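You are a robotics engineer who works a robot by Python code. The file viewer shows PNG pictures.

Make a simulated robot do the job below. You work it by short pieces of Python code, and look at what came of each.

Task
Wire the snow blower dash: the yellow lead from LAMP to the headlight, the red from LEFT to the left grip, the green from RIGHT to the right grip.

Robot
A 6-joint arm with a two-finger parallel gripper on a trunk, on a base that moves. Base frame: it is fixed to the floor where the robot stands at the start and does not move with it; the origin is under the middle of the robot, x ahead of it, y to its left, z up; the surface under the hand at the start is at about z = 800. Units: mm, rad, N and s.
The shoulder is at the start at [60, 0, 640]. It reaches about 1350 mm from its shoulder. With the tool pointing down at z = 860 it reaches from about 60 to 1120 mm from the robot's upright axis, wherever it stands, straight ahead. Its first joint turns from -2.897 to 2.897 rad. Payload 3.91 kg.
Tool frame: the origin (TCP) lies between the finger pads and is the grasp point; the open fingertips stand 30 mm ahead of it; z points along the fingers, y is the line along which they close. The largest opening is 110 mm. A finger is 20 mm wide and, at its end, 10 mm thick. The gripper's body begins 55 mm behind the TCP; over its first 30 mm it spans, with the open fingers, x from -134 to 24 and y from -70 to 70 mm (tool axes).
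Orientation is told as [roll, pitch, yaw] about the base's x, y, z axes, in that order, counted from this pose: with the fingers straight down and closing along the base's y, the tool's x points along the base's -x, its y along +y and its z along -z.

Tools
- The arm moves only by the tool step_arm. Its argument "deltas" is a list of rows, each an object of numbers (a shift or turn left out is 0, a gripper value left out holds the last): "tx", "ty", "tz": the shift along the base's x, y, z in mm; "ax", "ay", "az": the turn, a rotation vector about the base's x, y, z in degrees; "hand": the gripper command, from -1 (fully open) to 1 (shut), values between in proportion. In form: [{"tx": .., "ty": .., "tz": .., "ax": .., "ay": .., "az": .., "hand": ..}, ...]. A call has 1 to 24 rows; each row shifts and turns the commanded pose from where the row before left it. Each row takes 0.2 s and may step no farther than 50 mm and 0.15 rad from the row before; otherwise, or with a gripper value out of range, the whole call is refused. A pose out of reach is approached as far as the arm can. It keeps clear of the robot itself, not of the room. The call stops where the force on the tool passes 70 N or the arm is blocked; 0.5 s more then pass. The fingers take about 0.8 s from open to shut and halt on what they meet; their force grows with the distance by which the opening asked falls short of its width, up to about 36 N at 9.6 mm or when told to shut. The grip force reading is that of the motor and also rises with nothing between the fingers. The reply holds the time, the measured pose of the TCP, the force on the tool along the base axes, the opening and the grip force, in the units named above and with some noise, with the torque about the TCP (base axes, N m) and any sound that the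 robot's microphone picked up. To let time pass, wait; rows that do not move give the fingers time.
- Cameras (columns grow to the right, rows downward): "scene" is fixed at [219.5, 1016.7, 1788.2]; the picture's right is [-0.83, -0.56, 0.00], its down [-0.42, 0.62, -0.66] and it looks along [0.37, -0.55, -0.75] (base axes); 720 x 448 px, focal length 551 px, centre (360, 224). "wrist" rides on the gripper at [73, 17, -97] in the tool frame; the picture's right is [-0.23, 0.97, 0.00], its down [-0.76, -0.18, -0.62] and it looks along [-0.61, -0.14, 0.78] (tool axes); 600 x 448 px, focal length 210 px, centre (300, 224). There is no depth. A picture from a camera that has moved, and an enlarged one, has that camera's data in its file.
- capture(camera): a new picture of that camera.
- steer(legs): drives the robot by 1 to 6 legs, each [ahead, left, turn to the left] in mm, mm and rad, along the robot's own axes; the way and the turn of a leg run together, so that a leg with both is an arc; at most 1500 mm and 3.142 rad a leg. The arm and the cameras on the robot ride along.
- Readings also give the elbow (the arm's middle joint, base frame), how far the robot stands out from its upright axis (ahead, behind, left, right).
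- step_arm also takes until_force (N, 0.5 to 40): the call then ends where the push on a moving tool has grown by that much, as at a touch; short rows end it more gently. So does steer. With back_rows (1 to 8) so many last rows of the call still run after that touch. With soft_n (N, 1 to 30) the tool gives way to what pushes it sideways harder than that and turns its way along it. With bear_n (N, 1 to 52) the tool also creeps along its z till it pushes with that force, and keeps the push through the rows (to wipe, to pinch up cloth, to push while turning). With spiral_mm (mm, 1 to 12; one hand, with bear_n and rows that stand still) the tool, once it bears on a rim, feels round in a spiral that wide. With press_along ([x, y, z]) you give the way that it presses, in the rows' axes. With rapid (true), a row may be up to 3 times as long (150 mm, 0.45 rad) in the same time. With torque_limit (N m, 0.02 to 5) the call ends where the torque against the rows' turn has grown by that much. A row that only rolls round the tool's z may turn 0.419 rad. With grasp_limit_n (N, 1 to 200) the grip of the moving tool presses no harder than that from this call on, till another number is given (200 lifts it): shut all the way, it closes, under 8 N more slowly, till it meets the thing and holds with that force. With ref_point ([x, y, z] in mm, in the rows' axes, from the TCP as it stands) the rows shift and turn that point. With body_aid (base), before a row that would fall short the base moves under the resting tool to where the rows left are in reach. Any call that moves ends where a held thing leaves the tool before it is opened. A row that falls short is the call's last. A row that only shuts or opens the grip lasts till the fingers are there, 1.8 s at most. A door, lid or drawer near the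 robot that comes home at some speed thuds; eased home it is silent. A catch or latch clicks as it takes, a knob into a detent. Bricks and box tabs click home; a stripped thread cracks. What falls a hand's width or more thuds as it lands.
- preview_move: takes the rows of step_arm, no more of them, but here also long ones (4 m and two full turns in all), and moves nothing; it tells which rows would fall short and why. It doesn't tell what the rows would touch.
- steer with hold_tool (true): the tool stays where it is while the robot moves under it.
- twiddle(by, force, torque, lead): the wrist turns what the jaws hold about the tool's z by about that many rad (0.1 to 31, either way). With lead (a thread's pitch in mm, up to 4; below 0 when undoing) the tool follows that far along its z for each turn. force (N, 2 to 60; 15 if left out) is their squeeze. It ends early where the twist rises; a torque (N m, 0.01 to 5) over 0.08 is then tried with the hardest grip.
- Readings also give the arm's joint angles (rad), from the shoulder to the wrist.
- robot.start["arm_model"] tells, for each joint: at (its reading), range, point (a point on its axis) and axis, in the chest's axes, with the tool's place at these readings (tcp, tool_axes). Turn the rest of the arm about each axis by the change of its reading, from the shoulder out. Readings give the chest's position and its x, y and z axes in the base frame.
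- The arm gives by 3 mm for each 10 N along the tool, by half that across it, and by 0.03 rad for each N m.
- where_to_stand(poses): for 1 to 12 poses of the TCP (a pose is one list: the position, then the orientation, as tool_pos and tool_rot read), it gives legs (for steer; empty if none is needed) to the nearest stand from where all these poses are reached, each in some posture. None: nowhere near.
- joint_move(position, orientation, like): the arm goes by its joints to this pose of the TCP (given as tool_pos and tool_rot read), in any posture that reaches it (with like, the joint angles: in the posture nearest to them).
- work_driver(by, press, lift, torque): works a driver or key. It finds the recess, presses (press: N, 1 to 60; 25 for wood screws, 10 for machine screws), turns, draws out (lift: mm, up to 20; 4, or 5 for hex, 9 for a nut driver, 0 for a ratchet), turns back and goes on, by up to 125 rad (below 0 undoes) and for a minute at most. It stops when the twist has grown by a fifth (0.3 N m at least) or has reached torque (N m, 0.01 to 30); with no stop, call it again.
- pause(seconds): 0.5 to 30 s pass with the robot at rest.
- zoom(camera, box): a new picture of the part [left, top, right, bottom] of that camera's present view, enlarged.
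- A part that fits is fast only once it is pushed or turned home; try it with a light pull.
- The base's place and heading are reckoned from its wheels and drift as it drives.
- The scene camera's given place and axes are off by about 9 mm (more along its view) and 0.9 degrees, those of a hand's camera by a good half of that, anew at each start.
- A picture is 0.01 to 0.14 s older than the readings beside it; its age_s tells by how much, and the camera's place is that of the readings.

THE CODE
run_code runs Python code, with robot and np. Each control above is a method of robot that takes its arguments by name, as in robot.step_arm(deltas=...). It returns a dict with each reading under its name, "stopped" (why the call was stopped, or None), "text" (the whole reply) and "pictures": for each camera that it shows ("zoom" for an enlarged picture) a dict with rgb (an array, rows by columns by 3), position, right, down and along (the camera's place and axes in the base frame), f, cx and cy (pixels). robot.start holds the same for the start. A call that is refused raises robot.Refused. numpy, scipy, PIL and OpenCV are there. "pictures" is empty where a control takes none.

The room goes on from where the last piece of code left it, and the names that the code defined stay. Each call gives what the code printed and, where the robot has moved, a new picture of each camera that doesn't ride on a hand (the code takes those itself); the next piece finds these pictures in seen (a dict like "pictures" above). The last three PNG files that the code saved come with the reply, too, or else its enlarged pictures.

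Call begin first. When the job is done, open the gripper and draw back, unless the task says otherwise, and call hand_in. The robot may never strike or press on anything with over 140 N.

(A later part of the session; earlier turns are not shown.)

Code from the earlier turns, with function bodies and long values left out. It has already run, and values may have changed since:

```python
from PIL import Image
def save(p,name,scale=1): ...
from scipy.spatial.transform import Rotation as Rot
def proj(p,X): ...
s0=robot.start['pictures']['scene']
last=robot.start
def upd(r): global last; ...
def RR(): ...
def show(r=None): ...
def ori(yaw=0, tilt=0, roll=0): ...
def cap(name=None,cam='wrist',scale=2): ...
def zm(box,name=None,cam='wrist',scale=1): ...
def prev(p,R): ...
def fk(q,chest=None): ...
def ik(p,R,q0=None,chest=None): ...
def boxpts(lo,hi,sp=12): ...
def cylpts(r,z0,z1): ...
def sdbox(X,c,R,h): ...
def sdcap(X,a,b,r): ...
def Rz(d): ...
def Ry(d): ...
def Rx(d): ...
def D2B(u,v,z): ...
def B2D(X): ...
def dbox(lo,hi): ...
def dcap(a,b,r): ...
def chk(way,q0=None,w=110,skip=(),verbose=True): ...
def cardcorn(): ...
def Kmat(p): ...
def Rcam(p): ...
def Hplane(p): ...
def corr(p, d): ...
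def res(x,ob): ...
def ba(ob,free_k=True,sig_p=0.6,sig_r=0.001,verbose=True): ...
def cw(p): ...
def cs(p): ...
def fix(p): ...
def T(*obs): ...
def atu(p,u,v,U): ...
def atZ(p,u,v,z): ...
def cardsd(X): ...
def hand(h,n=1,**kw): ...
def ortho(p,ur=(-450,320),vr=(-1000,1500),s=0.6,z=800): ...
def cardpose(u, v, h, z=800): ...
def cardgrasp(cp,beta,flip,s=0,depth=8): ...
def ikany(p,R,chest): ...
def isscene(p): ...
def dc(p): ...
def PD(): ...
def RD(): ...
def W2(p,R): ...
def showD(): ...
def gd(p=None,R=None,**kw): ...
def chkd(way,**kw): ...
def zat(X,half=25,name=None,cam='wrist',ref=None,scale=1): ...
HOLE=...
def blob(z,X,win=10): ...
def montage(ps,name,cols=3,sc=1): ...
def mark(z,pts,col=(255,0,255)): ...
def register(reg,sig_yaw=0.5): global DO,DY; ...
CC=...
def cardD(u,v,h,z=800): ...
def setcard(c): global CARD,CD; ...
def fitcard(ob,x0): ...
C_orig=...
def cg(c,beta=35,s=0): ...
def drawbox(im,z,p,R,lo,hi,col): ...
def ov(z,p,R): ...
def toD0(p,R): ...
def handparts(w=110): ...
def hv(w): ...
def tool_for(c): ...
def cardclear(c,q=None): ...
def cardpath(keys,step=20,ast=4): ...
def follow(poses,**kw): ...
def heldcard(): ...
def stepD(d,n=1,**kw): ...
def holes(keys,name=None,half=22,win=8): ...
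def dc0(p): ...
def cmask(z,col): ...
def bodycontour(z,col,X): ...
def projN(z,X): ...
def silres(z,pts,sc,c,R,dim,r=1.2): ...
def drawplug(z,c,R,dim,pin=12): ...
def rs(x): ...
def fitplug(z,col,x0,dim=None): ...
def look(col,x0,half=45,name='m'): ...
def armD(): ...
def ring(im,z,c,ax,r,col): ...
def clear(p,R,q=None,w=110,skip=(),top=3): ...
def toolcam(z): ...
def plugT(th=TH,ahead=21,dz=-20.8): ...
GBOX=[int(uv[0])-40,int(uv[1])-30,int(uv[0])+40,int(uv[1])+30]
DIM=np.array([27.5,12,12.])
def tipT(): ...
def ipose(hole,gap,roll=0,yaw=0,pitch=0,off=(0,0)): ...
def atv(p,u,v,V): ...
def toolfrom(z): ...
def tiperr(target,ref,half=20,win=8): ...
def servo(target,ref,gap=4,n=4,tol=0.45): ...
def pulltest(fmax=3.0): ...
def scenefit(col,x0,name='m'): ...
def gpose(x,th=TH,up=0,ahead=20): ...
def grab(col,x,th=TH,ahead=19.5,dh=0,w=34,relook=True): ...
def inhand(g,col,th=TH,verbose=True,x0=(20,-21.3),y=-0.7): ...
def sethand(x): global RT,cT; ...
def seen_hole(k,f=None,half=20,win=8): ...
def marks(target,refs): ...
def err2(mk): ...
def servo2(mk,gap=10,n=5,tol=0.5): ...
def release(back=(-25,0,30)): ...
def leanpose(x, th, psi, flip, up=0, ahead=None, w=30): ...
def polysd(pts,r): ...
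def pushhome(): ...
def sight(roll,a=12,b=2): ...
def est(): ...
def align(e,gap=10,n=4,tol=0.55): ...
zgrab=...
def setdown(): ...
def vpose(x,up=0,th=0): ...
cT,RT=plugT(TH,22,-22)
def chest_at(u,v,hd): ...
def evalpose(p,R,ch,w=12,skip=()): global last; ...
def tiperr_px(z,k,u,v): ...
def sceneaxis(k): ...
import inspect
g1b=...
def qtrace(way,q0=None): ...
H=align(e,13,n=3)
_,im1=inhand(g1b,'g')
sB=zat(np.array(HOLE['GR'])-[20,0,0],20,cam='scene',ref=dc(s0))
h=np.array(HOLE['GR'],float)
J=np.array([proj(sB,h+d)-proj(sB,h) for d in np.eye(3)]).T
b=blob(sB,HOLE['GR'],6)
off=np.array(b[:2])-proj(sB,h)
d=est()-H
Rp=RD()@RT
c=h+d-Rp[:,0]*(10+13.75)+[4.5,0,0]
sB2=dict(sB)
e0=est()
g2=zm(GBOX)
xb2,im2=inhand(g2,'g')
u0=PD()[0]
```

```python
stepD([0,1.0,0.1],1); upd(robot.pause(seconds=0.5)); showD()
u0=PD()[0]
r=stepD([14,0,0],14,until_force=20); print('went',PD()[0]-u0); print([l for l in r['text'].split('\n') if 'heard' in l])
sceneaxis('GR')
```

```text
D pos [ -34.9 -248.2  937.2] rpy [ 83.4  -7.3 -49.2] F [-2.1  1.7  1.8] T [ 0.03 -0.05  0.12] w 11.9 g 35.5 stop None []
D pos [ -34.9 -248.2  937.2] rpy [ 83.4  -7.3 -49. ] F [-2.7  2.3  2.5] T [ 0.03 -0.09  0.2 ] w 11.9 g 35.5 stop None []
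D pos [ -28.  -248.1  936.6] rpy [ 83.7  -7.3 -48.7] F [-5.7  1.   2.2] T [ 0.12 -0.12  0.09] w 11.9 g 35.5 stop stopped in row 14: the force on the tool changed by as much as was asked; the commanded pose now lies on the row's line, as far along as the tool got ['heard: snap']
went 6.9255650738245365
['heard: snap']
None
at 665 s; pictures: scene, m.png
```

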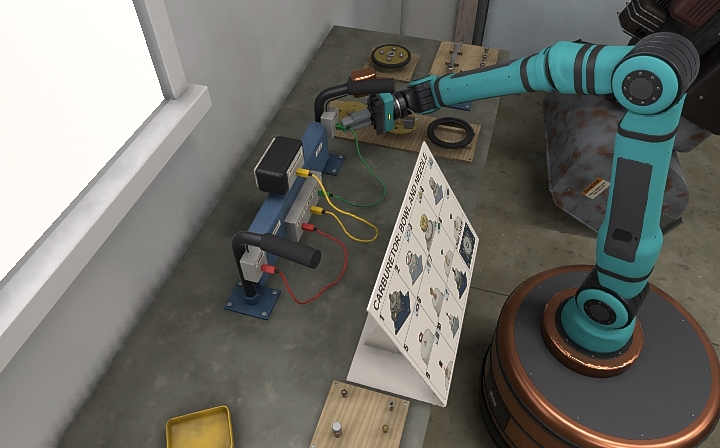

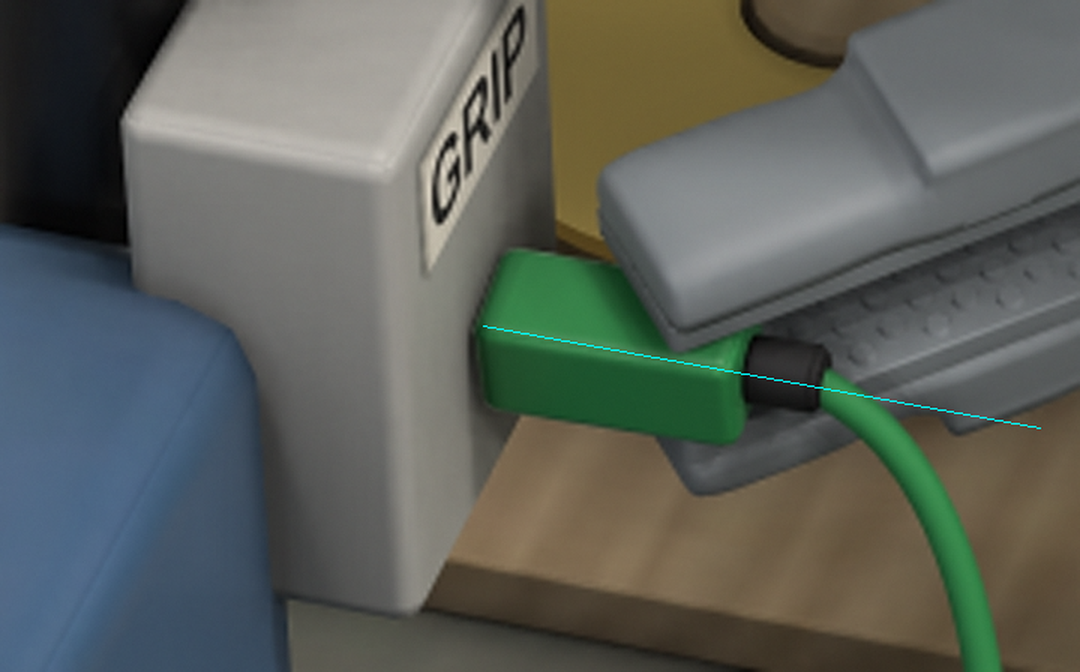

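```python
p,R=PD(),RD()
wout=[(p+[-22,-25,1],R),(p+[-80,-32,-2],R),(p+[-170,-30,-4],R)]
r=chkd(wout,w=32,skip=('gr',))
if r[3]>15:
    release((-22,-25,1))
    sceneaxis('GR'); f=cap('f')
```

```text
[822.  84. 938.] q [ 0.16  0.12  0.    2.04  1.7   1.18 -0.72] margin 0.53 err 0 clear [(29, 'body', 'barr'), (41, 'body', 'pull2'), (47, 'fing', 'dash')]
   [768.  61. 935.] q [ 0.22  0.04  0.    2.13  1.67  1.23 -0.73] margin 0.44 err 0 clear [(35, 'body', 'pull2'), (47, 'wrist', 'pull2'), (55, 'flange', 'pull2')]
   [682.  36. 933.] q [ 0.31 -0.08  0.    2.27  1.62  1.31 -0.74] margin 0.3 err 0 clear [(33, 'body', 'pull2'), (52, 'wrist', 'pull2'), (53, 'flange', 'pull2')]
  pull -0.7 [-1.5 -0.3  2.6] []
  pull -0.8 [-0.2  0.4  6.4] []
  pull -0.8 [3.8 0.6 2. ] []
D pos [ -28.6 -247.7  936.3] rpy [ 83.4  -7.4 -49.4] F [-5.3  0.9  1.5] T [ 0.04 -0.05  0.13] w 11.9 g 35.4 stop None []
D pos [ -29.  -247.1  936.4] rpy [ 83.5  -7.2 -49.4] F [ 0.3 -0.2  0.8] T [-0.02  0.01  0.02] w 32.1 g 0.1 stop None []
D pos [ -48.7 -272.   935.9] rpy [ 83.5  -7.2 -49.4] F [ 1.  -0.4  0.1] T [-0.03  0.01 -0.05] w 32.1 g 0.2 stop None []
None
at 673 s; pictures: scene, m.png, f.png
```

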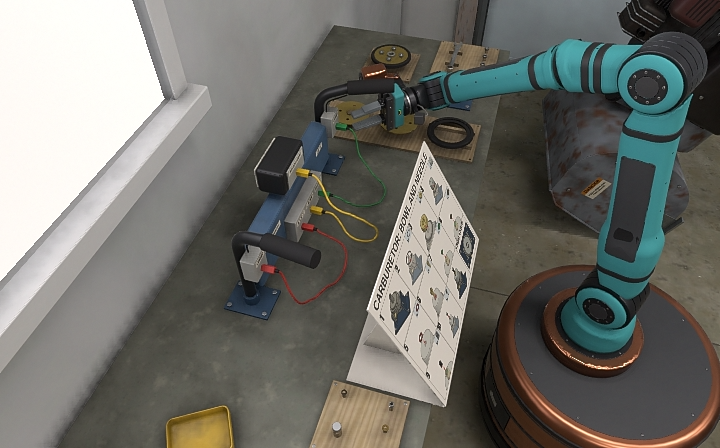

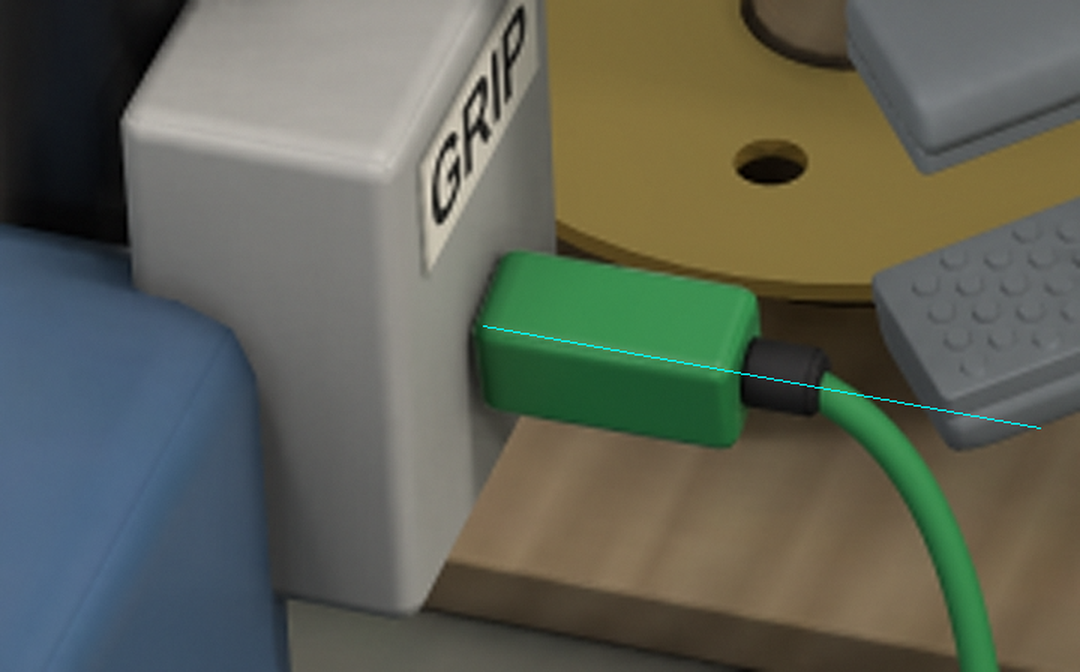

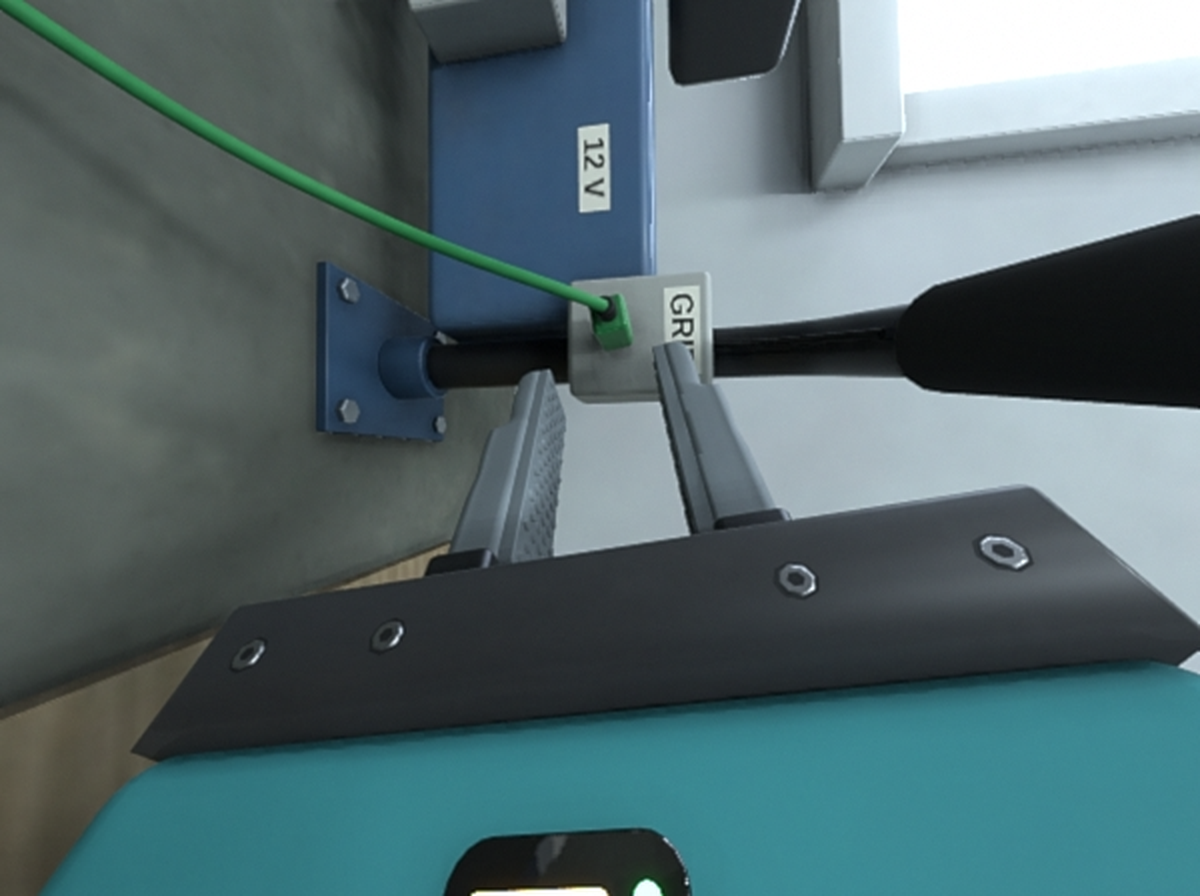

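```python
for p,R in wout[1:]: gd(p,R,step=10,until_force=5)
f=cap('f')
print(CC); print(CD, C_orig, zgrab)
```

```text
D pos [-107.2 -282.5  936.3] rpy [ 83.5  -7.2 -48.8] F [-0.3 -0.5  0.2] T [ 0.02 -0.03  0.  ] w 32.1 g 0.0 stop None []
D pos [-198.5 -275.8  931.7] rpy [ 83.8  -7.8 -49. ] F [ 0.7 -0.8  0.4] T [-0.02  0.05 -0.01] w 32.1 g 0.1 stop None []
{'TL': [150.8, 209.7, 263.3], 'TR': [150.8, -209.7, 263.3], 'BL': [0, 209.7, 3.7], 'BR': [0, -209.7, 3.7], 'KL': [191, 209.7, 1], 'KR': [191, -209.7, 1]}
{'R': array([[ 1., -0.,  0.],
       [ 0.,  1.,  0.],
       [ 0.,  0.,  1.]]), 'o': array([-387.45,  134.79,  800.  ]), 'uvh': array([-291.95,  135.1 ,    0.19])} {'R': array([[ 0.96,  0.27,  0.  ],
       [-0.27,  0.96, -0.  ],
       [-0.  ,  0.  ,  1.  ]]), 'o': array([-283.16,  -35.29,  800.  ]), 'uvh': array([-191.11,  -60.73,  -15.45])} 1055.2
at 680 s; pictures: scene, f.png
```

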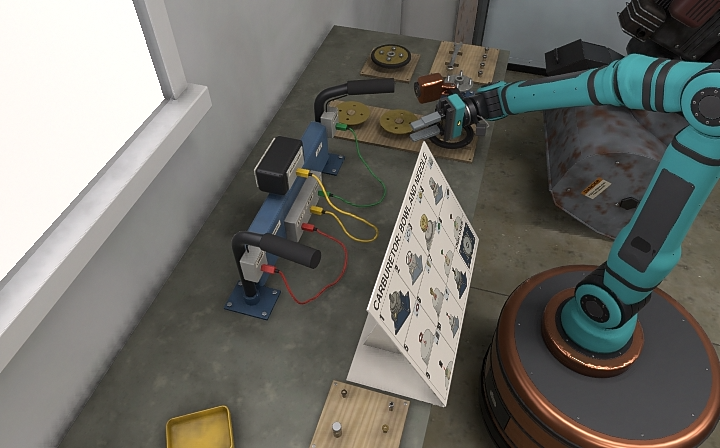

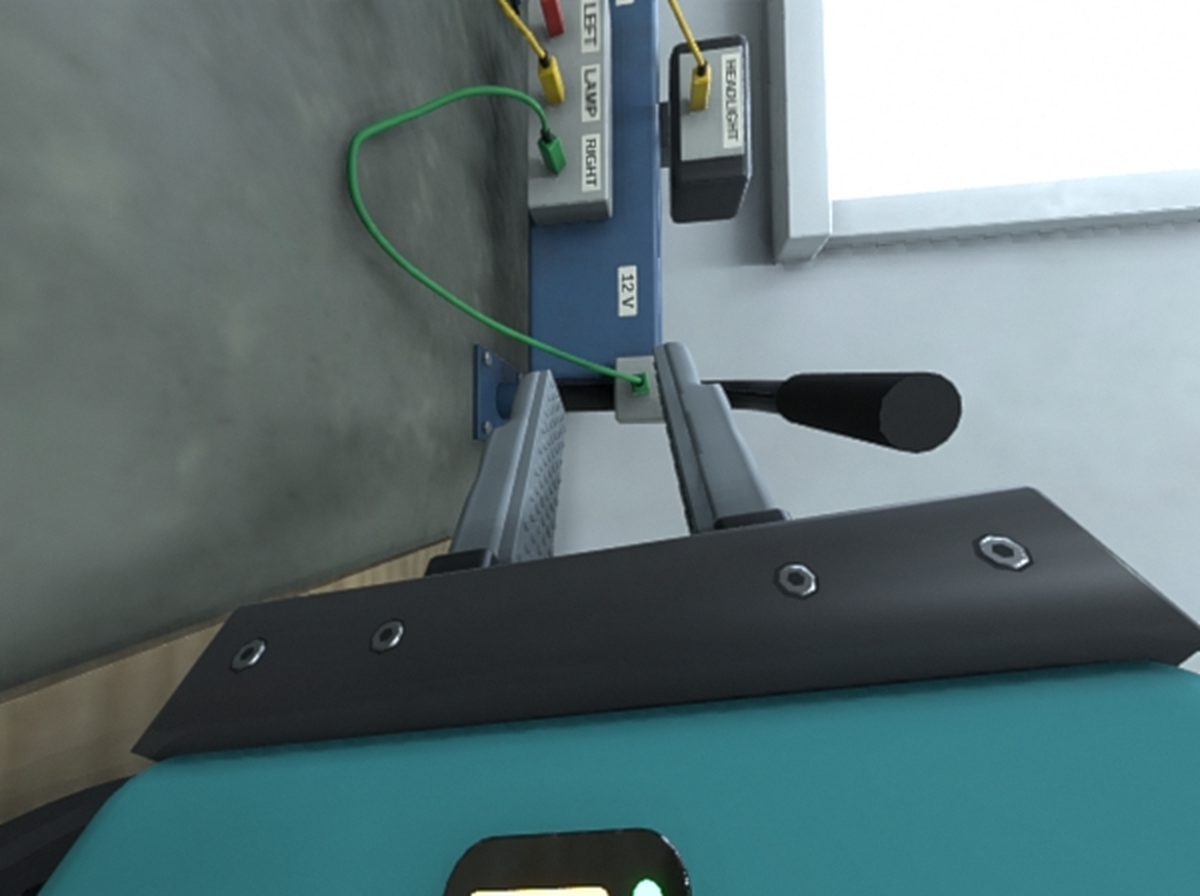

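```python
Cfin=[-213,-55,-15.4]
keys=[[-292,135,0.2,800],[-292,135,0.2,803],[-290,20,-5,803],[-270,-40,-15,803],[-213,-55,-15.4,802]]
cs=[CD]+cardpath(keys,40,5)
qn=np.array(last['joint angles']); print(qn)
print(robot.start['arm_model'])
for flip in (1,-1):
  for beta in (-50,-40,-30,-20,-10,0,20,35):
    best=None
    for seed in ([0.3,-0.1,0,1.6,0,1.2,0],[0.3,-0.1,0,1.6,0,1.2,2.4],[0.3,-0.1,0,1.6,0,1.2,-2.4],[0.3,-0.1,0,1.6,1.5,1.2,0],[0.3,-0.1,0,1.6,-1.5,1.2,0]):
        q=np.array(seed,float); M=9;E=0;q00=None
        for c in cs:
            p,R=W2(*cardgrasp(c,beta,flip)); q,e,m=ik(p,R,q); M=min(M,m);E=max(E,e)
            if q00 is None: q00=q.copy()
        if E<1 and (best is None or M>best[0]): best=(M,q00,q)
    if best:
        p,R=W2(*cardgrasp(CD,beta,flip))
        print(flip,beta,round(best[0],2),best[1].round(2),best[2].round(2),clear(p,R,best[1],w=30,skip=(('fing','card'),)))
    else: print(flip,beta,None)
```

```text
[ 0.32 -0.08  0.    2.27  1.62  1.31 -0.75]
{'at': [-0.80076, 0.19443, 0.0, 1.01037, -0.00052, 1.9347, 0.80058], 'range': [[-2.86234, 2.86234], [-1.46608, 2.05949], [0.0, 0.0], [0.03491, 2.56563], [-2.86234, 2.86234], [-2.00713, 2.00713], [-3.00197, 3.00197]], 'point': [[-1.4, -1.0, -149.3], [-1.9, -1.3, 0.7], [21.5, 23.0, 175.3], [107.7, 112.3, 574.0], [209.7, 217.6, 680.3], [451.2, 466.7, 814.8], [451.5, 467.0, 744.8]], 'axis': [[0.0029, 0.002, -1.0], [-0.7179, 0.6961, -0.0007], [0.0, 0.0, 0.0], [-0.7179, 0.6961, -0.0007], [0.6489, 0.6696, 0.3612], [-0.7178, 0.6963, -0.0011], [0.0047, 0.0032, -1.0]], 'slides': [False, False, False, False, False, False, False], 'tcp': [452.2, 467.4, 609.8], 'tool_axes': [[-1.0, 0.0, -0.0047], [0.0, 1.0, 0.0032], [0.0047, 0.0032, -1.0]]}
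1 -50 0.28 [-0.5  -0.02  0.    1.8   0.95  1.62  1.94] [-0.13  0.03  0.    1.74  0.93  1.7   1.89] [(2, 'copper', 'card'), (3, 'body', 'card'), (26, 'flange', 'card')]
1 -40 0.23 [-0.54  0.    0.    1.73  0.8   1.69  1.98] [-0.17  0.05  0.    1.68  0.78  1.76  1.92] [(3, 'body', 'card'), (3, 'copper', 'card'), (44, 'flange', 'card')]
1 -30 0.18 [-0.58  0.03  0.    1.67  0.65  1.76  2.01] [-0.22  0.07  0.    1.62  0.63  1.82  1.94] [(3, 'copper', 'card'), (10, 'body', 'card'), (60, 'flange', 'card')]
1 -20 0.12 [-0.63  0.06  0.    1.61  0.51  1.83  2.03] [-0.26  0.09  0.    1.57  0.48  1.88  1.95] [(3, 'copper', 'card'), (24, 'body', 'card'), (75, 'flange', 'card')]
1 -10 0.06 [-0.68  0.08  0.    1.57  0.37  1.9   2.04] [-0.31  0.12  0.    1.52  0.33  1.95  1.95] [(21, 'copper', 'card'), (37, 'body', 'card'), (86, 'flange', 'card')]
1 0 0.0 [-0.73  0.11  0.    1.53  0.22  1.98  2.03] [-0.36  0.14  0.    1.49  0.18  2.    1.93] [(45, 'body', 'card'), (45, 'copper', 'card'), (77, 'cam', 'card')]
1 20 -0.11 [-0.82  0.15  0.    1.5  -0.08  2.11  1.97] [-0.46  0.17  0.    1.47 -0.14  2.11  1.87] [(34, 'body', 'card'), (42, 'cam', 'card'), (59, 'cam', 'barl')]
1 35 -0.18 [-0.89  0.18  0.    1.51 -0.31  2.18  1.9 ] [-0.53  0.19  0.    1.49 -0.39  2.16  1.8 ] [(12, 'cam', 'card'), (22, 'body', 'card'), (52, 'flange', 'card')]
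-1 -50 0.28 [-0.5  -0.02  0.    1.8   0.95  1.62 -1.21] [-0.13  0.03  0.    1.74  0.93  1.7  -1.26] [(-2, 'cam', 'card'), (7, 'body', 'card'), (26, 'flange', 'card')]
-1 -40 0.23 [-0.54  0.    0.    1.73  0.8   1.69 -1.16] [-0.17  0.05  0.    1.68  0.78  1.76 -1.22] [(3, 'cam', 'card'), (17, 'body', 'card'), (44, 'flange', 'card')]
-1 -30 0.18 [-0.58  0.03  0.    1.67  0.65  1.76 -1.13] [-0.22  0.07  0.    1.62  0.63  1.82 -1.2 ] [(22, 'cam', 'card'), (26, 'body', 'card'), (60, 'flange', 'card')]
-1 -20 0.12 [-0.63  0.06  0.    1.62  0.51  1.83 -1.11] [-0.26  0.09  0.    1.57  0.48  1.88 -1.19] [(34, 'body', 'card'), (42, 'cam', 'card'), (66, 'copper', 'barl')]
-1 -10 0.06 [-0.68  0.08  0.    1.57  0.37  1.9  -1.11] [-0.31  0.12  0.    1.52  0.33  1.95 -1.2 ] [(40, 'body', 'card'), (57, 'copper', 'barl'), (60, 'copper', 'card')]
-1 0 0.0 [-0.73  0.11  0.    1.53  0.22  1.98 -1.11] [-0.36  0.14  0.    1.49  0.18  2.   -1.21] [(45, 'body', 'card'), (45, 'copper', 'card'), (54, 'copper', 'barl')]
-1 20 -0.11 [-0.82  0.15  0.    1.5  -0.08  2.11 -1.17] [-0.46  0.17  0.    1.47 -0.14  2.11 -1.27] [(3, 'copper', 'card'), (24, 'body', 'card'), (54, 'copper', 'barl')]
-1 35 -0.18 [-0.89  0.18  0.    1.51 -0.32  2.18 -1.24] [-0.53  0.19  0.    1.49 -0.39  2.16 -1.35] [(3, 'copper', 'card'), (4, 'body', 'card'), (52, 'flange', 'card')]
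at 680 s; pictures: none, as the robot has not moved
```

```python
BETA=-28
pg_,Rg_=cardgrasp(CD,BETA,-1,-5); zt=Rg_[:,2]; upc=CD['R']@np.array([0.5,0,0.866])
print(pg_,zt)
from scipy.spatial.transform import Slerp
def slerp(Ra,Rb,t): return Slerp([0,1],Rot.from_matrix([Ra,Rb]))([t])[0].as_matrix()
Rn=RD()
way=[(np.array([-240,-270,950.]),Rn),(np.array([-240,-240,1060.]),slerp(Rn,Rg_,0.2)),(np.array([-225,-170,1130.]),slerp(Rn,Rg_,0.5)),(np.array([-215,-30,1140.]),slerp(Rn,Rg_,0.8)),(pg_-zt*70+[0,0,5],Ry(-6)@Rg_)]
r=chkd(way,w=40); qtrace(way)
r2=chkd([(pg_-zt*40,Ry(-2)@Rg_),(pg_,Rg_)],w=40,q0=r[0],skip=(('fing','card'),))
```

```text
[-238.94  130.27 1055.07] [-0.44  0.47 -0.76]
   [639.  32. 950.] q [ 0.36 -0.16  0.    2.31  1.59  1.34 -0.71] margin 0.26 err 0 clear [(42, 'body', 'pull2'), (61, 'flange', 'pull2'), (67, 'copper', 'pull2')]
   [ 630.   61. 1060.] q [ 0.31 -0.16  0.    2.07  1.38  1.58 -0.68] margin 0.3 err 0 clear [(74, 'body', 'pull2'), (93, 'flange', 'pull2'), (97, 'fing', 'barr')]
   [ 624.  132. 1130.] q [ 0.12 -0.08  0.    1.79  1.13  1.84 -0.83] margin 0.17 err 0 clear [(58, 'copper', 'barr'), (78, 'body', 'barr'), (92, 'fing', 'barr')]
   [ 593.  269. 1140.] q [-0.23 -0.01  0.    1.61  0.84  1.92 -1.02] margin 0.09 err 0 clear [(38, 'fing', 'card'), (106, 'body', 'barr'), (108, 'body', 'card')]
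   [ 562.  393. 1114.] q [-0.53  0.04  0.    1.52  0.59  1.83 -1.17] margin 0.11 err 0 clear [(28, 'fing', 'card'), (92, 'cam', 'card'), (94, 'body', 'card')]
   max dq 0.02 min q6 1.31
   max dq 0.03 min q6 1.37
   max dq 0.03 min q6 1.61
   max dq 0.04 min q6 1.85
   max dq 0.03 min q6 1.83
   [ 546.  402. 1086.] q [-0.55  0.04  0.    1.59  0.61  1.82 -1.14] margin 0.19 err 0 clear [(61, 'cam', 'card'), (63, 'body', 'card'), (99, 'flange', 'card')]
   [ 523.  415. 1055.] q [-0.58  0.03  0.    1.66  0.62  1.78 -1.13] margin 0.21 err 0 clear [(26, 'cam', 'card'), (28, 'body', 'card'), (63, 'flange', 'card')]
at 680 s; pictures: none, as the robot has not moved
```

```python
Rt=Ry(-16)@Rg_
way=[(np.array([-240,-270,950.]),Rn),(np.array([-240,-240,1060.]),slerp(Rn,Rt,0.2)),(np.array([-225,-170,1135.]),slerp(Rn,Rt,0.5)),(np.array([-212,-30,1140.]),slerp(Rn,Rt,0.85)),(pg_-zt*75+[0,0,8],Ry(-10)@Rg_)]
r=chkd(way,w=40)
if r[1]>0.12 and r[3]>20:
    for p,R in way:
        rr=gd(p,R,step=20,astep=0.07,hand=hv(40))
        if rr['stopped'] or np.linalg.norm(last['contact_force'])>4: break
    upd(robot.pause(seconds=0.5))
    f=cap(); fd=dc(f)
    pts=[CD['o']+CD['R']@np.array([150.8,y,263.3]) for y in (-209.7,-100,-50,0,50,100,209.7)]
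    im=mark(fd,pts); Image.fromarray(np.asarray(im)).resize((1200,896),Image.LANCZOS).save('m.png')
```

```text
[639.  32. 950.] q [ 0.36 -0.16  0.    2.31  1.59  1.34 -0.71] margin 0.26 err 0 clear [(42, 'body', 'pull2'), (61, 'flange', 'pull2'), (67, 'copper', 'pull2')]
   [ 630.   61. 1060.] q [ 0.31 -0.17  0.    2.08  1.38  1.55 -0.73] margin 0.3 err 0 clear [(74, 'body', 'pull2'), (93, 'flange', 'pull2'), (97, 'fing', 'barr')]
   [ 624.  132. 1135.] q [ 0.12 -0.11  0.    1.79  1.11  1.75 -0.94] margin 0.26 err 0 clear [(71, 'copper', 'barr'), (88, 'body', 'barr'), (89, 'fing', 'barr')]
   [ 596.  270. 1140.] q [-0.25 -0.05  0.    1.61  0.72  1.78 -1.22] margin 0.23 err 0 clear [(48, 'fing', 'card'), (114, 'body', 'barr'), (120, 'body', 'card')]
   [ 565.  391. 1120.] q [-0.53  0.03  0.    1.52  0.56  1.78 -1.2 ] margin 0.22 err 0 clear [(33, 'fing', 'card'), (99, 'cam', 'card'), (100, 'body', 'card')]
D pos [-239.5 -270.   950.7] rpy [ 83.8  -7.7 -49. ] F [ 0.6  0.3 -0.1] T [-0.01 -0.02 -0.02] w 39.6 g 0.0 stop None []
D pos [-239.8 -241.  1061. ] rpy [ 78.1 -22.2 -28.2] F [-0.2 -0.4 -0.2] T [-0.02 -0.02 -0.02] w 39.6 g 0.0 stop None []
D pos [-224.3 -169.9 1133.6] rpy [ 58.8 -37.2  10. ] F [-0.2  0.5  0.7] T [ 0.    0.07 -0.03] w 39.6 g 0.1 stop None []
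D pos [-211.9  -30.8 1140.7] rpy [ 25.8 -34.5  63.5] F [-0.3 -0.7 -1. ] T [ 0.    0.01 -0.01] w 39.6 g 0.1 stop None []
D pos [-205.6   96.6 1120. ] rpy [ 22.4 -26.2  79.8] F [-0.5  0.3 -0.2] T [0.01 0.03 0.04] w 39.6 g 0.0 stop None []
at 690 s; pictures: scene, m.png
```

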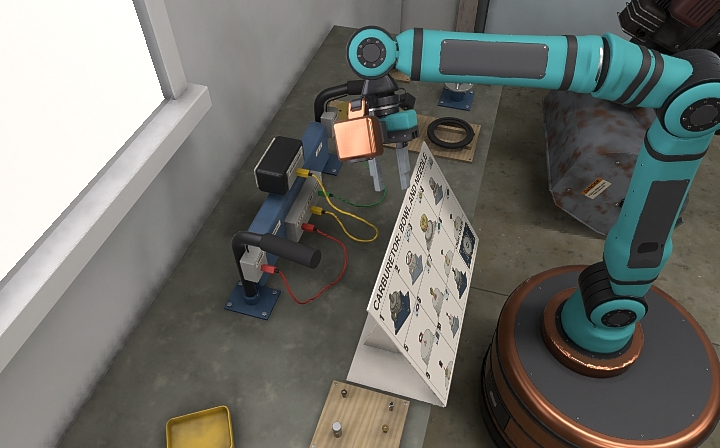

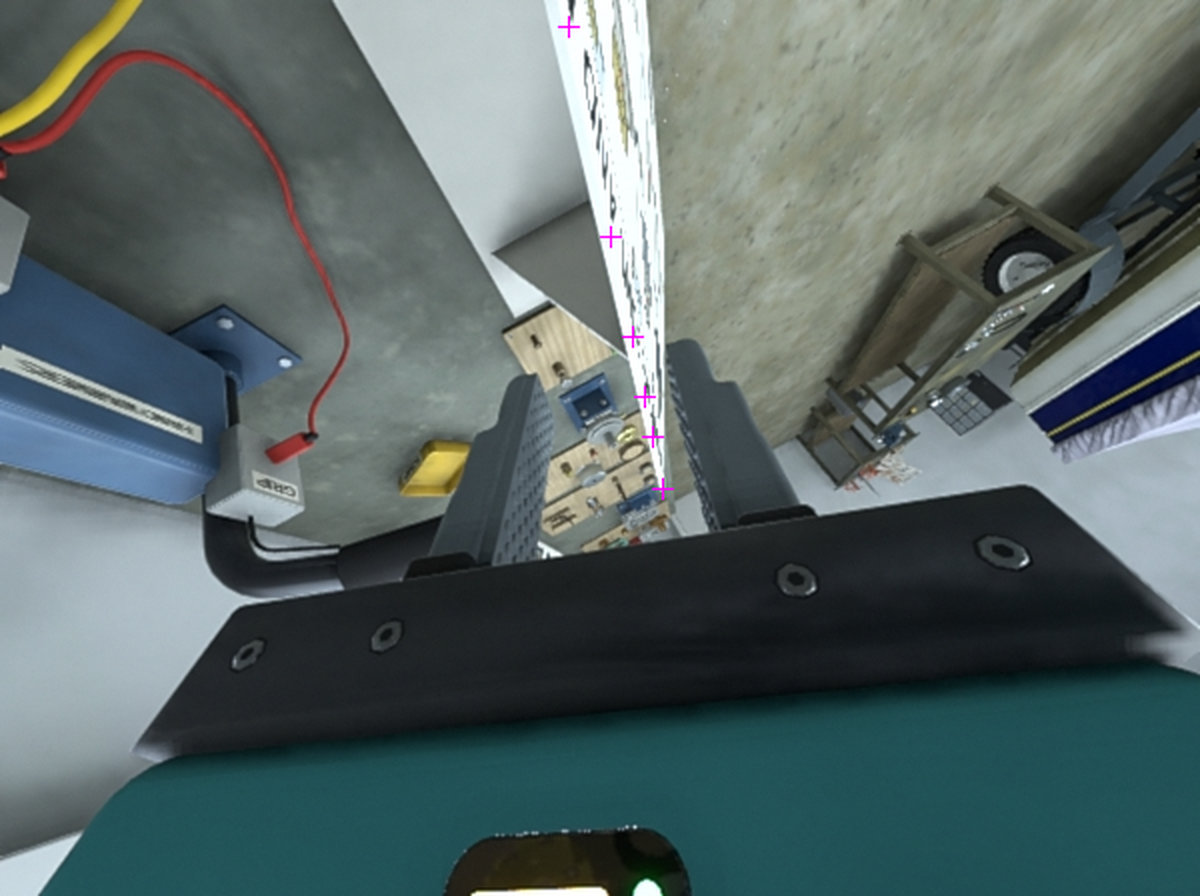

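```python
gd(pg_-zt*40+[2,0,-1],Ry(-2)@Rg_,step=10,astep=0.05)
gd(pg_-zt*15+[2,0,-1],Rg_,step=6,astep=0.05,until_force=3)
upd(robot.pause(seconds=0.5))
f=cap(); fd=dc(f)
im=mark(fd,pts); Image.fromarray(np.asarray(im)).resize((1200,896),Image.LANCZOS).save('m.png')
```

```text
D pos [-219.5  110.8 1086.1] rpy [ 31.  -24.4  76.2] F [-0.2  0.4  0.7] T [-0.01  0.03  0.04] w 39.6 g 0.0 stop None []
D pos [-231.3  124.5 1064.3] rpy [ 33.4 -24.   75.1] F [-1.1  0.5 -0.6] T [ 0.01 -0.02 -0.03] w 39.6 g 0.1 stop None []
at 694 s; pictures: scene, m.png
```

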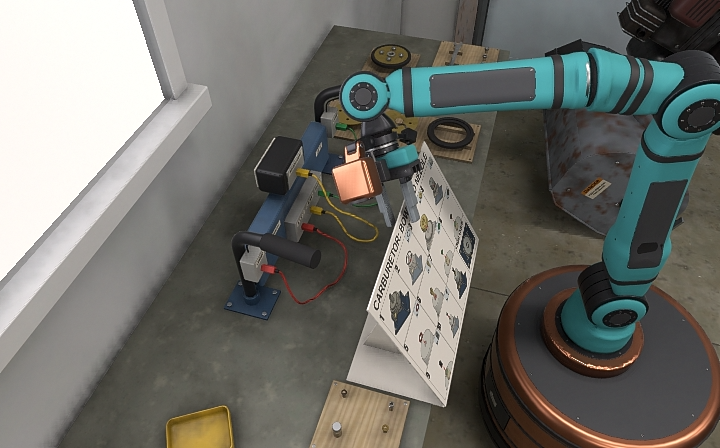

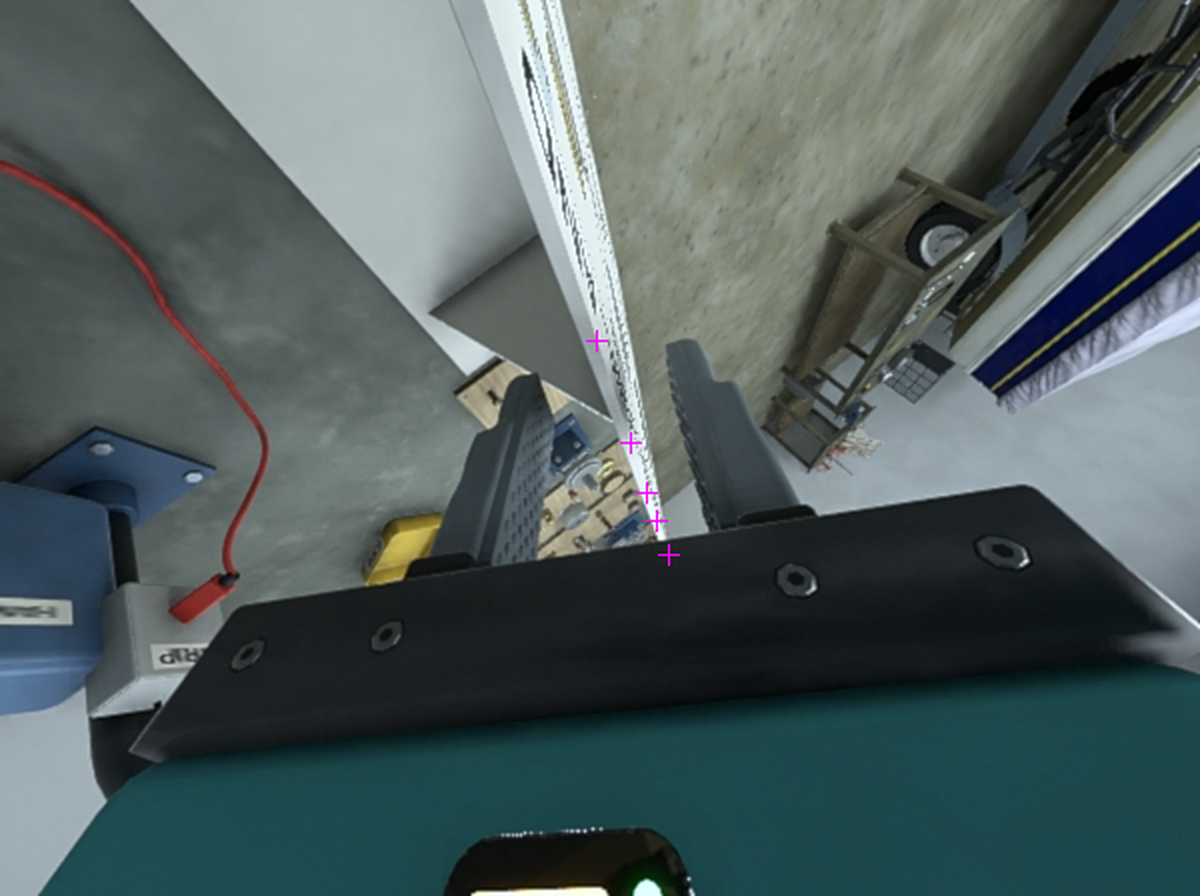

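```python
gd(pg_,Rg_,step=4,astep=0.05,until_force=3)
upd(robot.pause(seconds=0.5)); showD()
e=pg_-PD(); 
if np.linalg.norm(e)>1.2: stepD(e*0.7,1)
upd(robot.step_arm(deltas=[dict(hand=hv(w)) for w in (30,22,16,12)])); showD()
f=cap('f')
z=zm([250,140,360,260],'z')
```

```text
D pos [-239.3  128.4 1055.9] rpy [ 33.1 -24.2  75.3] F [-0.   0.5  0.6] T [0.   0.   0.02] w 39.6 g 0.0 stop None []
D pos [-239.1  128.3 1055.6] rpy [ 33.1 -24.2  75.3] F [ 0.6  0.2 -1.4] T [-0.02  0.01  0.02] w 39.6 g 0.0 stop None []
D pos [-239.   130.6 1054.6] rpy [ 33.1 -24.2  75.3] F [-0.4  0.8 -1.3] T [ 0.01 -0.01 -0.01] w 39.6 g 0.0 stop None []
D pos [-237.5  129.5 1054.4] rpy [ 33.2 -24.   75.3] F [ 0.5 -0.8 -0.5] T [ 0.02 -0.02 -0.01] w 11.9 g 0.0 stop None []
at 698 s; pictures: scene, f.png, z.png
```

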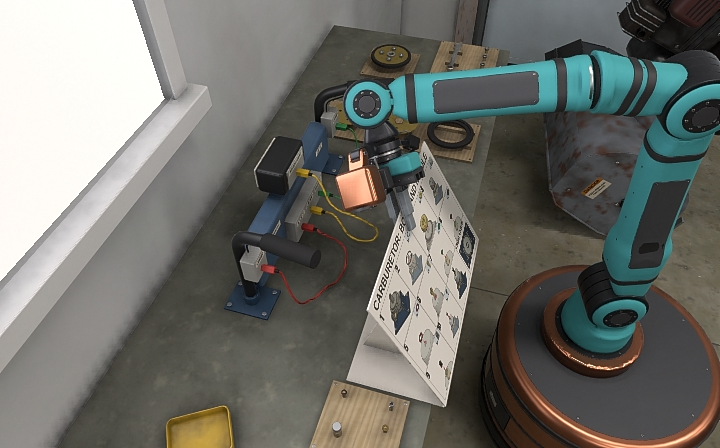

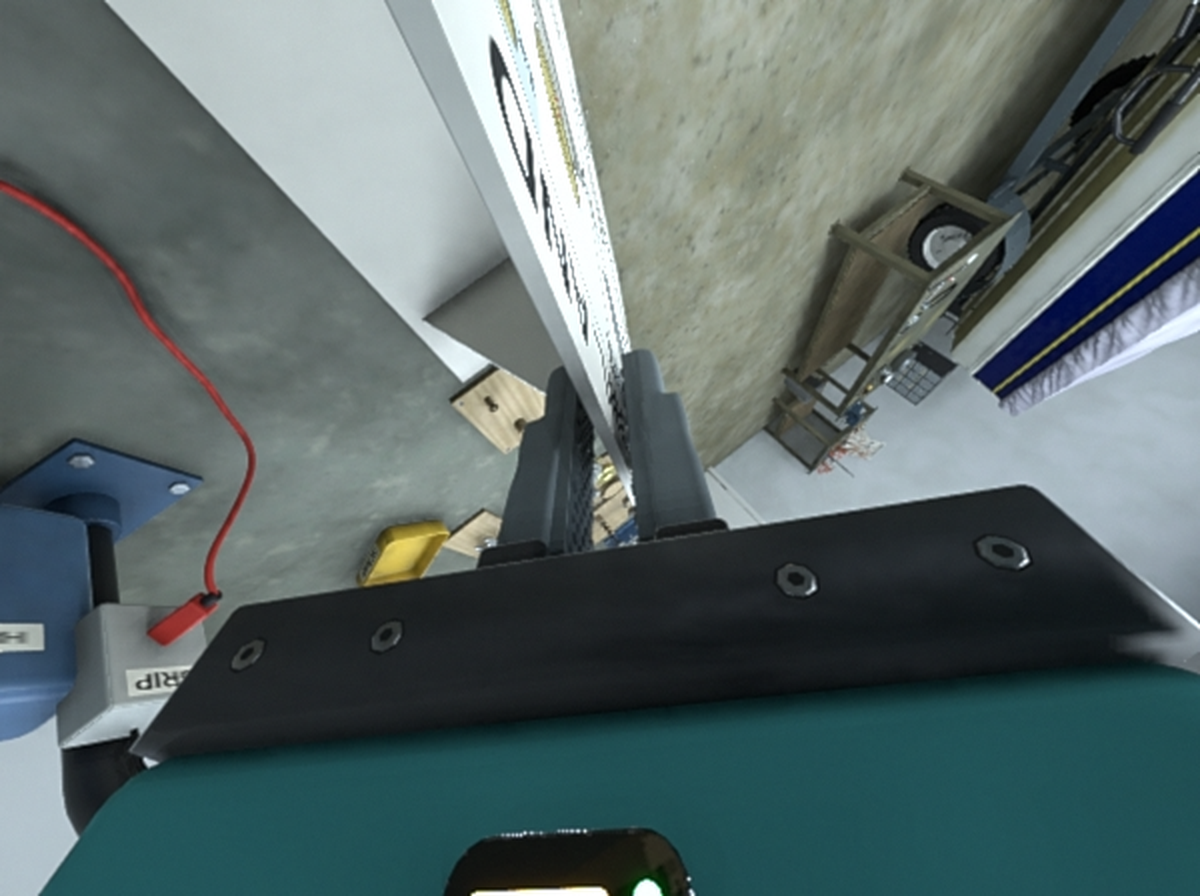

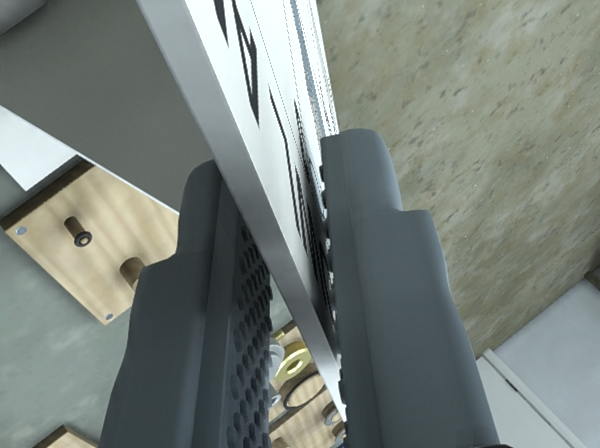

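```python
stepD([-1.7,0,1.0],1)
upd(robot.step_arm(deltas=[dict(hand=hv(w)) for w in (8,5,3)]+[dict(hand=1)]*2)); upd(robot.pause(seconds=0.5)); showD()
pg,Rg=PD(),RD(); zgrab=pg[2]; REL=(Rg.T@(CD['o']-pg),Rg.T@CD['R'])
stepD([0,0,7],4); upd(robot.pause(seconds=0.8)); showD()
f=cap('f'); s=zm([290,120,510,420],'s',cam='scene')
```

```text
D pos [-239.6  131.  1055.1] rpy [ 33.2 -24.   75.3] F [-0.4 -0.4  0.3] T [-0.02  0.01  0.04] w 11.9 g 0.1 stop None []
D pos [-239.7  130.3 1056.7] rpy [ 33.1 -24.   75.3] F [1.  0.4 1.4] T [ 0.06  0.06 -0.04] w 2.6 g 35.6 stop None []
D pos [-239.   131.6 1063.7] rpy [ 32.7 -24.1  75.3] F [ 0.7  0.4 -3. ] T [-0.   -0.19 -0.01] w 2.6 g 35.8 stop None []
D pos [-239.2  131.2 1064.1] rpy [ 32.7 -24.1  75.3] F [ 0.8  0.2 -3.1] T [-0.02 -0.16 -0.01] w 2.6 g 36.2 stop None []
at 702 s; pictures: scene, f.png, s.png
```

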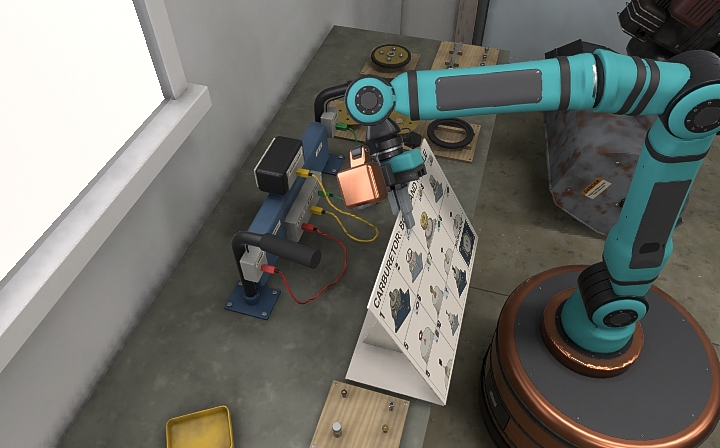

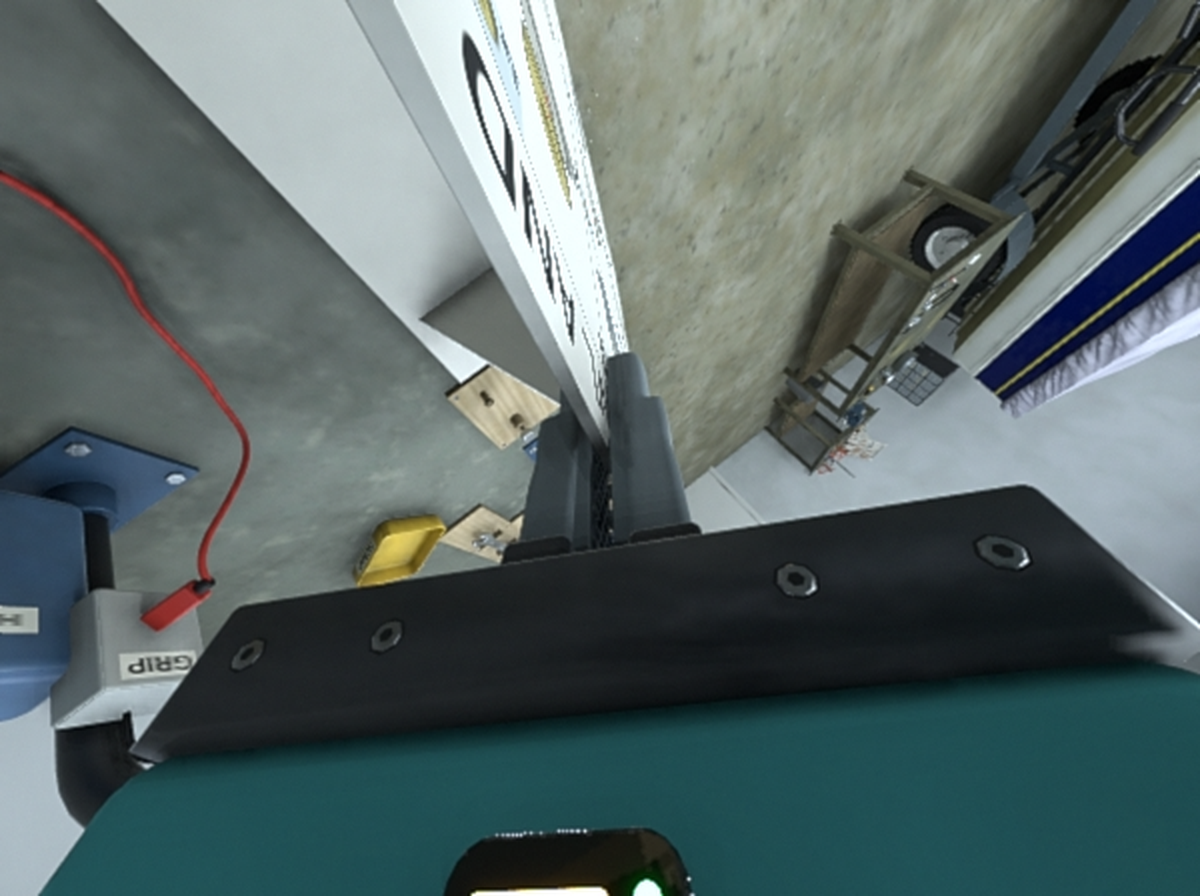

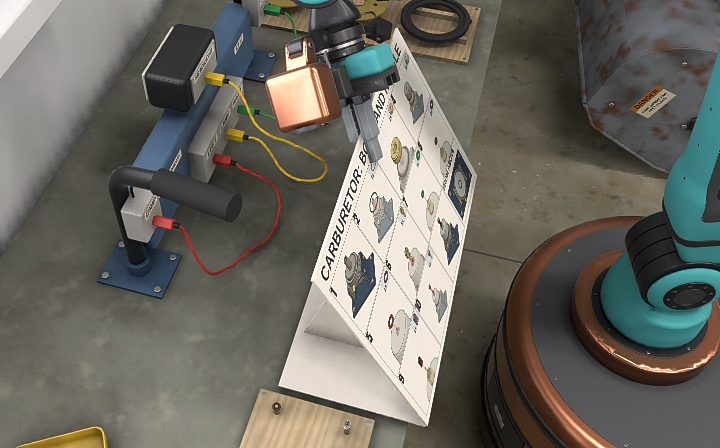

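```python
c=heldcard(); cc_=c['o']+c['R']@[95.5,0,0]; print(cc_)
keys=[[-292,135,0.2,807],[-292,40,0,807],[-290,-10,-6,807],[-278,-24,-15.4,807]]
path=cardpath(keys)
q=np.array(last['joint angles']); W=9;C=999
for c in path+cardpath([keys[-1],[-208,-43,-15.4,802]]):
    p,R=W2(*tool_for(c)); q,e,m=ik(p,R,q); cl=cardclear(c,q); ch=clear(p,R,q,w=3,skip=('card',),top=1)
    print(c['uvh'].round(),m,e,cl,ch)
```

```text
[-289.51  136.13  807.01]
[-292.  116.    0.] 0.2 0.0 [(31, 'board'), (42, 'yloop')] [(96, 'copper', 'barl')]
[-292.   97.    0.] 0.19 0.0 [(42, 'yloop'), (50, 'board')] [(108, 'copper', 'barl')]
[-292.   78.    0.] 0.17 0.0 [(42, 'yloop'), (69, 'board')] [(120, 'copper', 'barl')]
[-292.   59.    0.] 0.15 0.0 [(42, 'yloop'), (69, 'rloop')] [(135, 'copper', 'barl')]
[-292.   40.    0.] 0.14 0.0 [(42, 'yloop'), (69, 'rloop')] [(150, 'copper', 'barl')]
[-291.   23.   -2.] 0.14 0.0 [(41, 'yloop'), (65, 'rloop')] [(167, 'body', 'yloop')]
[-291.    7.   -4.] 0.14 0.0 [(40, 'yloop'), (59, 'rloop')] [(159, 'wrist', 'barr')]
[-290.  -10.   -6.] 0.13 0.0 [(38, 'yloop'), (53, 'rloop')] [(146, 'wrist', 'barr')]
[-286.  -15.   -9.] 0.15 0.0 [(35, 'yloop'), (40, 'rloop')] [(140, 'wrist', 'barr')]
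[-282.  -19.  -12.] 0.17 0.0 [(28, 'rloop'), (30, 'yloop')] [(135, 'wrist', 'barr')]
[-278.  -24.  -15.] 0.19 0.0 [(19, 'rloop'), (26, 'yloop')] [(129, 'body', 'barr')]
[-260.  -29.  -15.] 0.19 0.0 [(17, 'rloop'), (19, 'yloop')] [(119, 'body', 'barr')]
[-243.  -34.  -15.] 0.19 0.0 [(18, 'rloop'), (19, 'yloop')] [(111, 'body', 'barr')]
[-226.  -38.  -15.] 0.18 0.0 [(18, 'rloop'), (19, 'yloop')] [(104, 'body', 'barr')]
[-208.  -43.  -15.] 0.18 0.0 [(20, 'rloop'), (20, 'yloop')] [(91, 'cam', 'barr')]
at 702 s; pictures: none, as the robot has not moved
```

```python
r=follow([tool_for(c) for c in cardpath(keys,12,2.5)])
upd(robot.pause(seconds=0.6)); showD()
c=heldcard(); print(c['o']+c['R']@[95.5,0,0])
f=cap('f'); s=zm([280,90,500,340],'s',cam='scene')
save(s0,'s0.png',1)
```

```text
D pos [-230.1  -44.7 1062.2] rpy [ 33.7 -23.8  59.9] F [-0.7 -0.4 -3.1] T [-0.05 -0.12 -0.02] w 2.6 g 35.8 stop None []
D pos [-229.6  -44.4 1062.4] rpy [ 33.4 -23.9  60. ] F [ 0.3  0.3 -2.9] T [-0.08 -0.13  0.  ] w 2.6 g 36.1 stop None []
[-280.05  -26.01  805.96]
at 707 s; pictures: scene, f.png, s.png, s0.png
```

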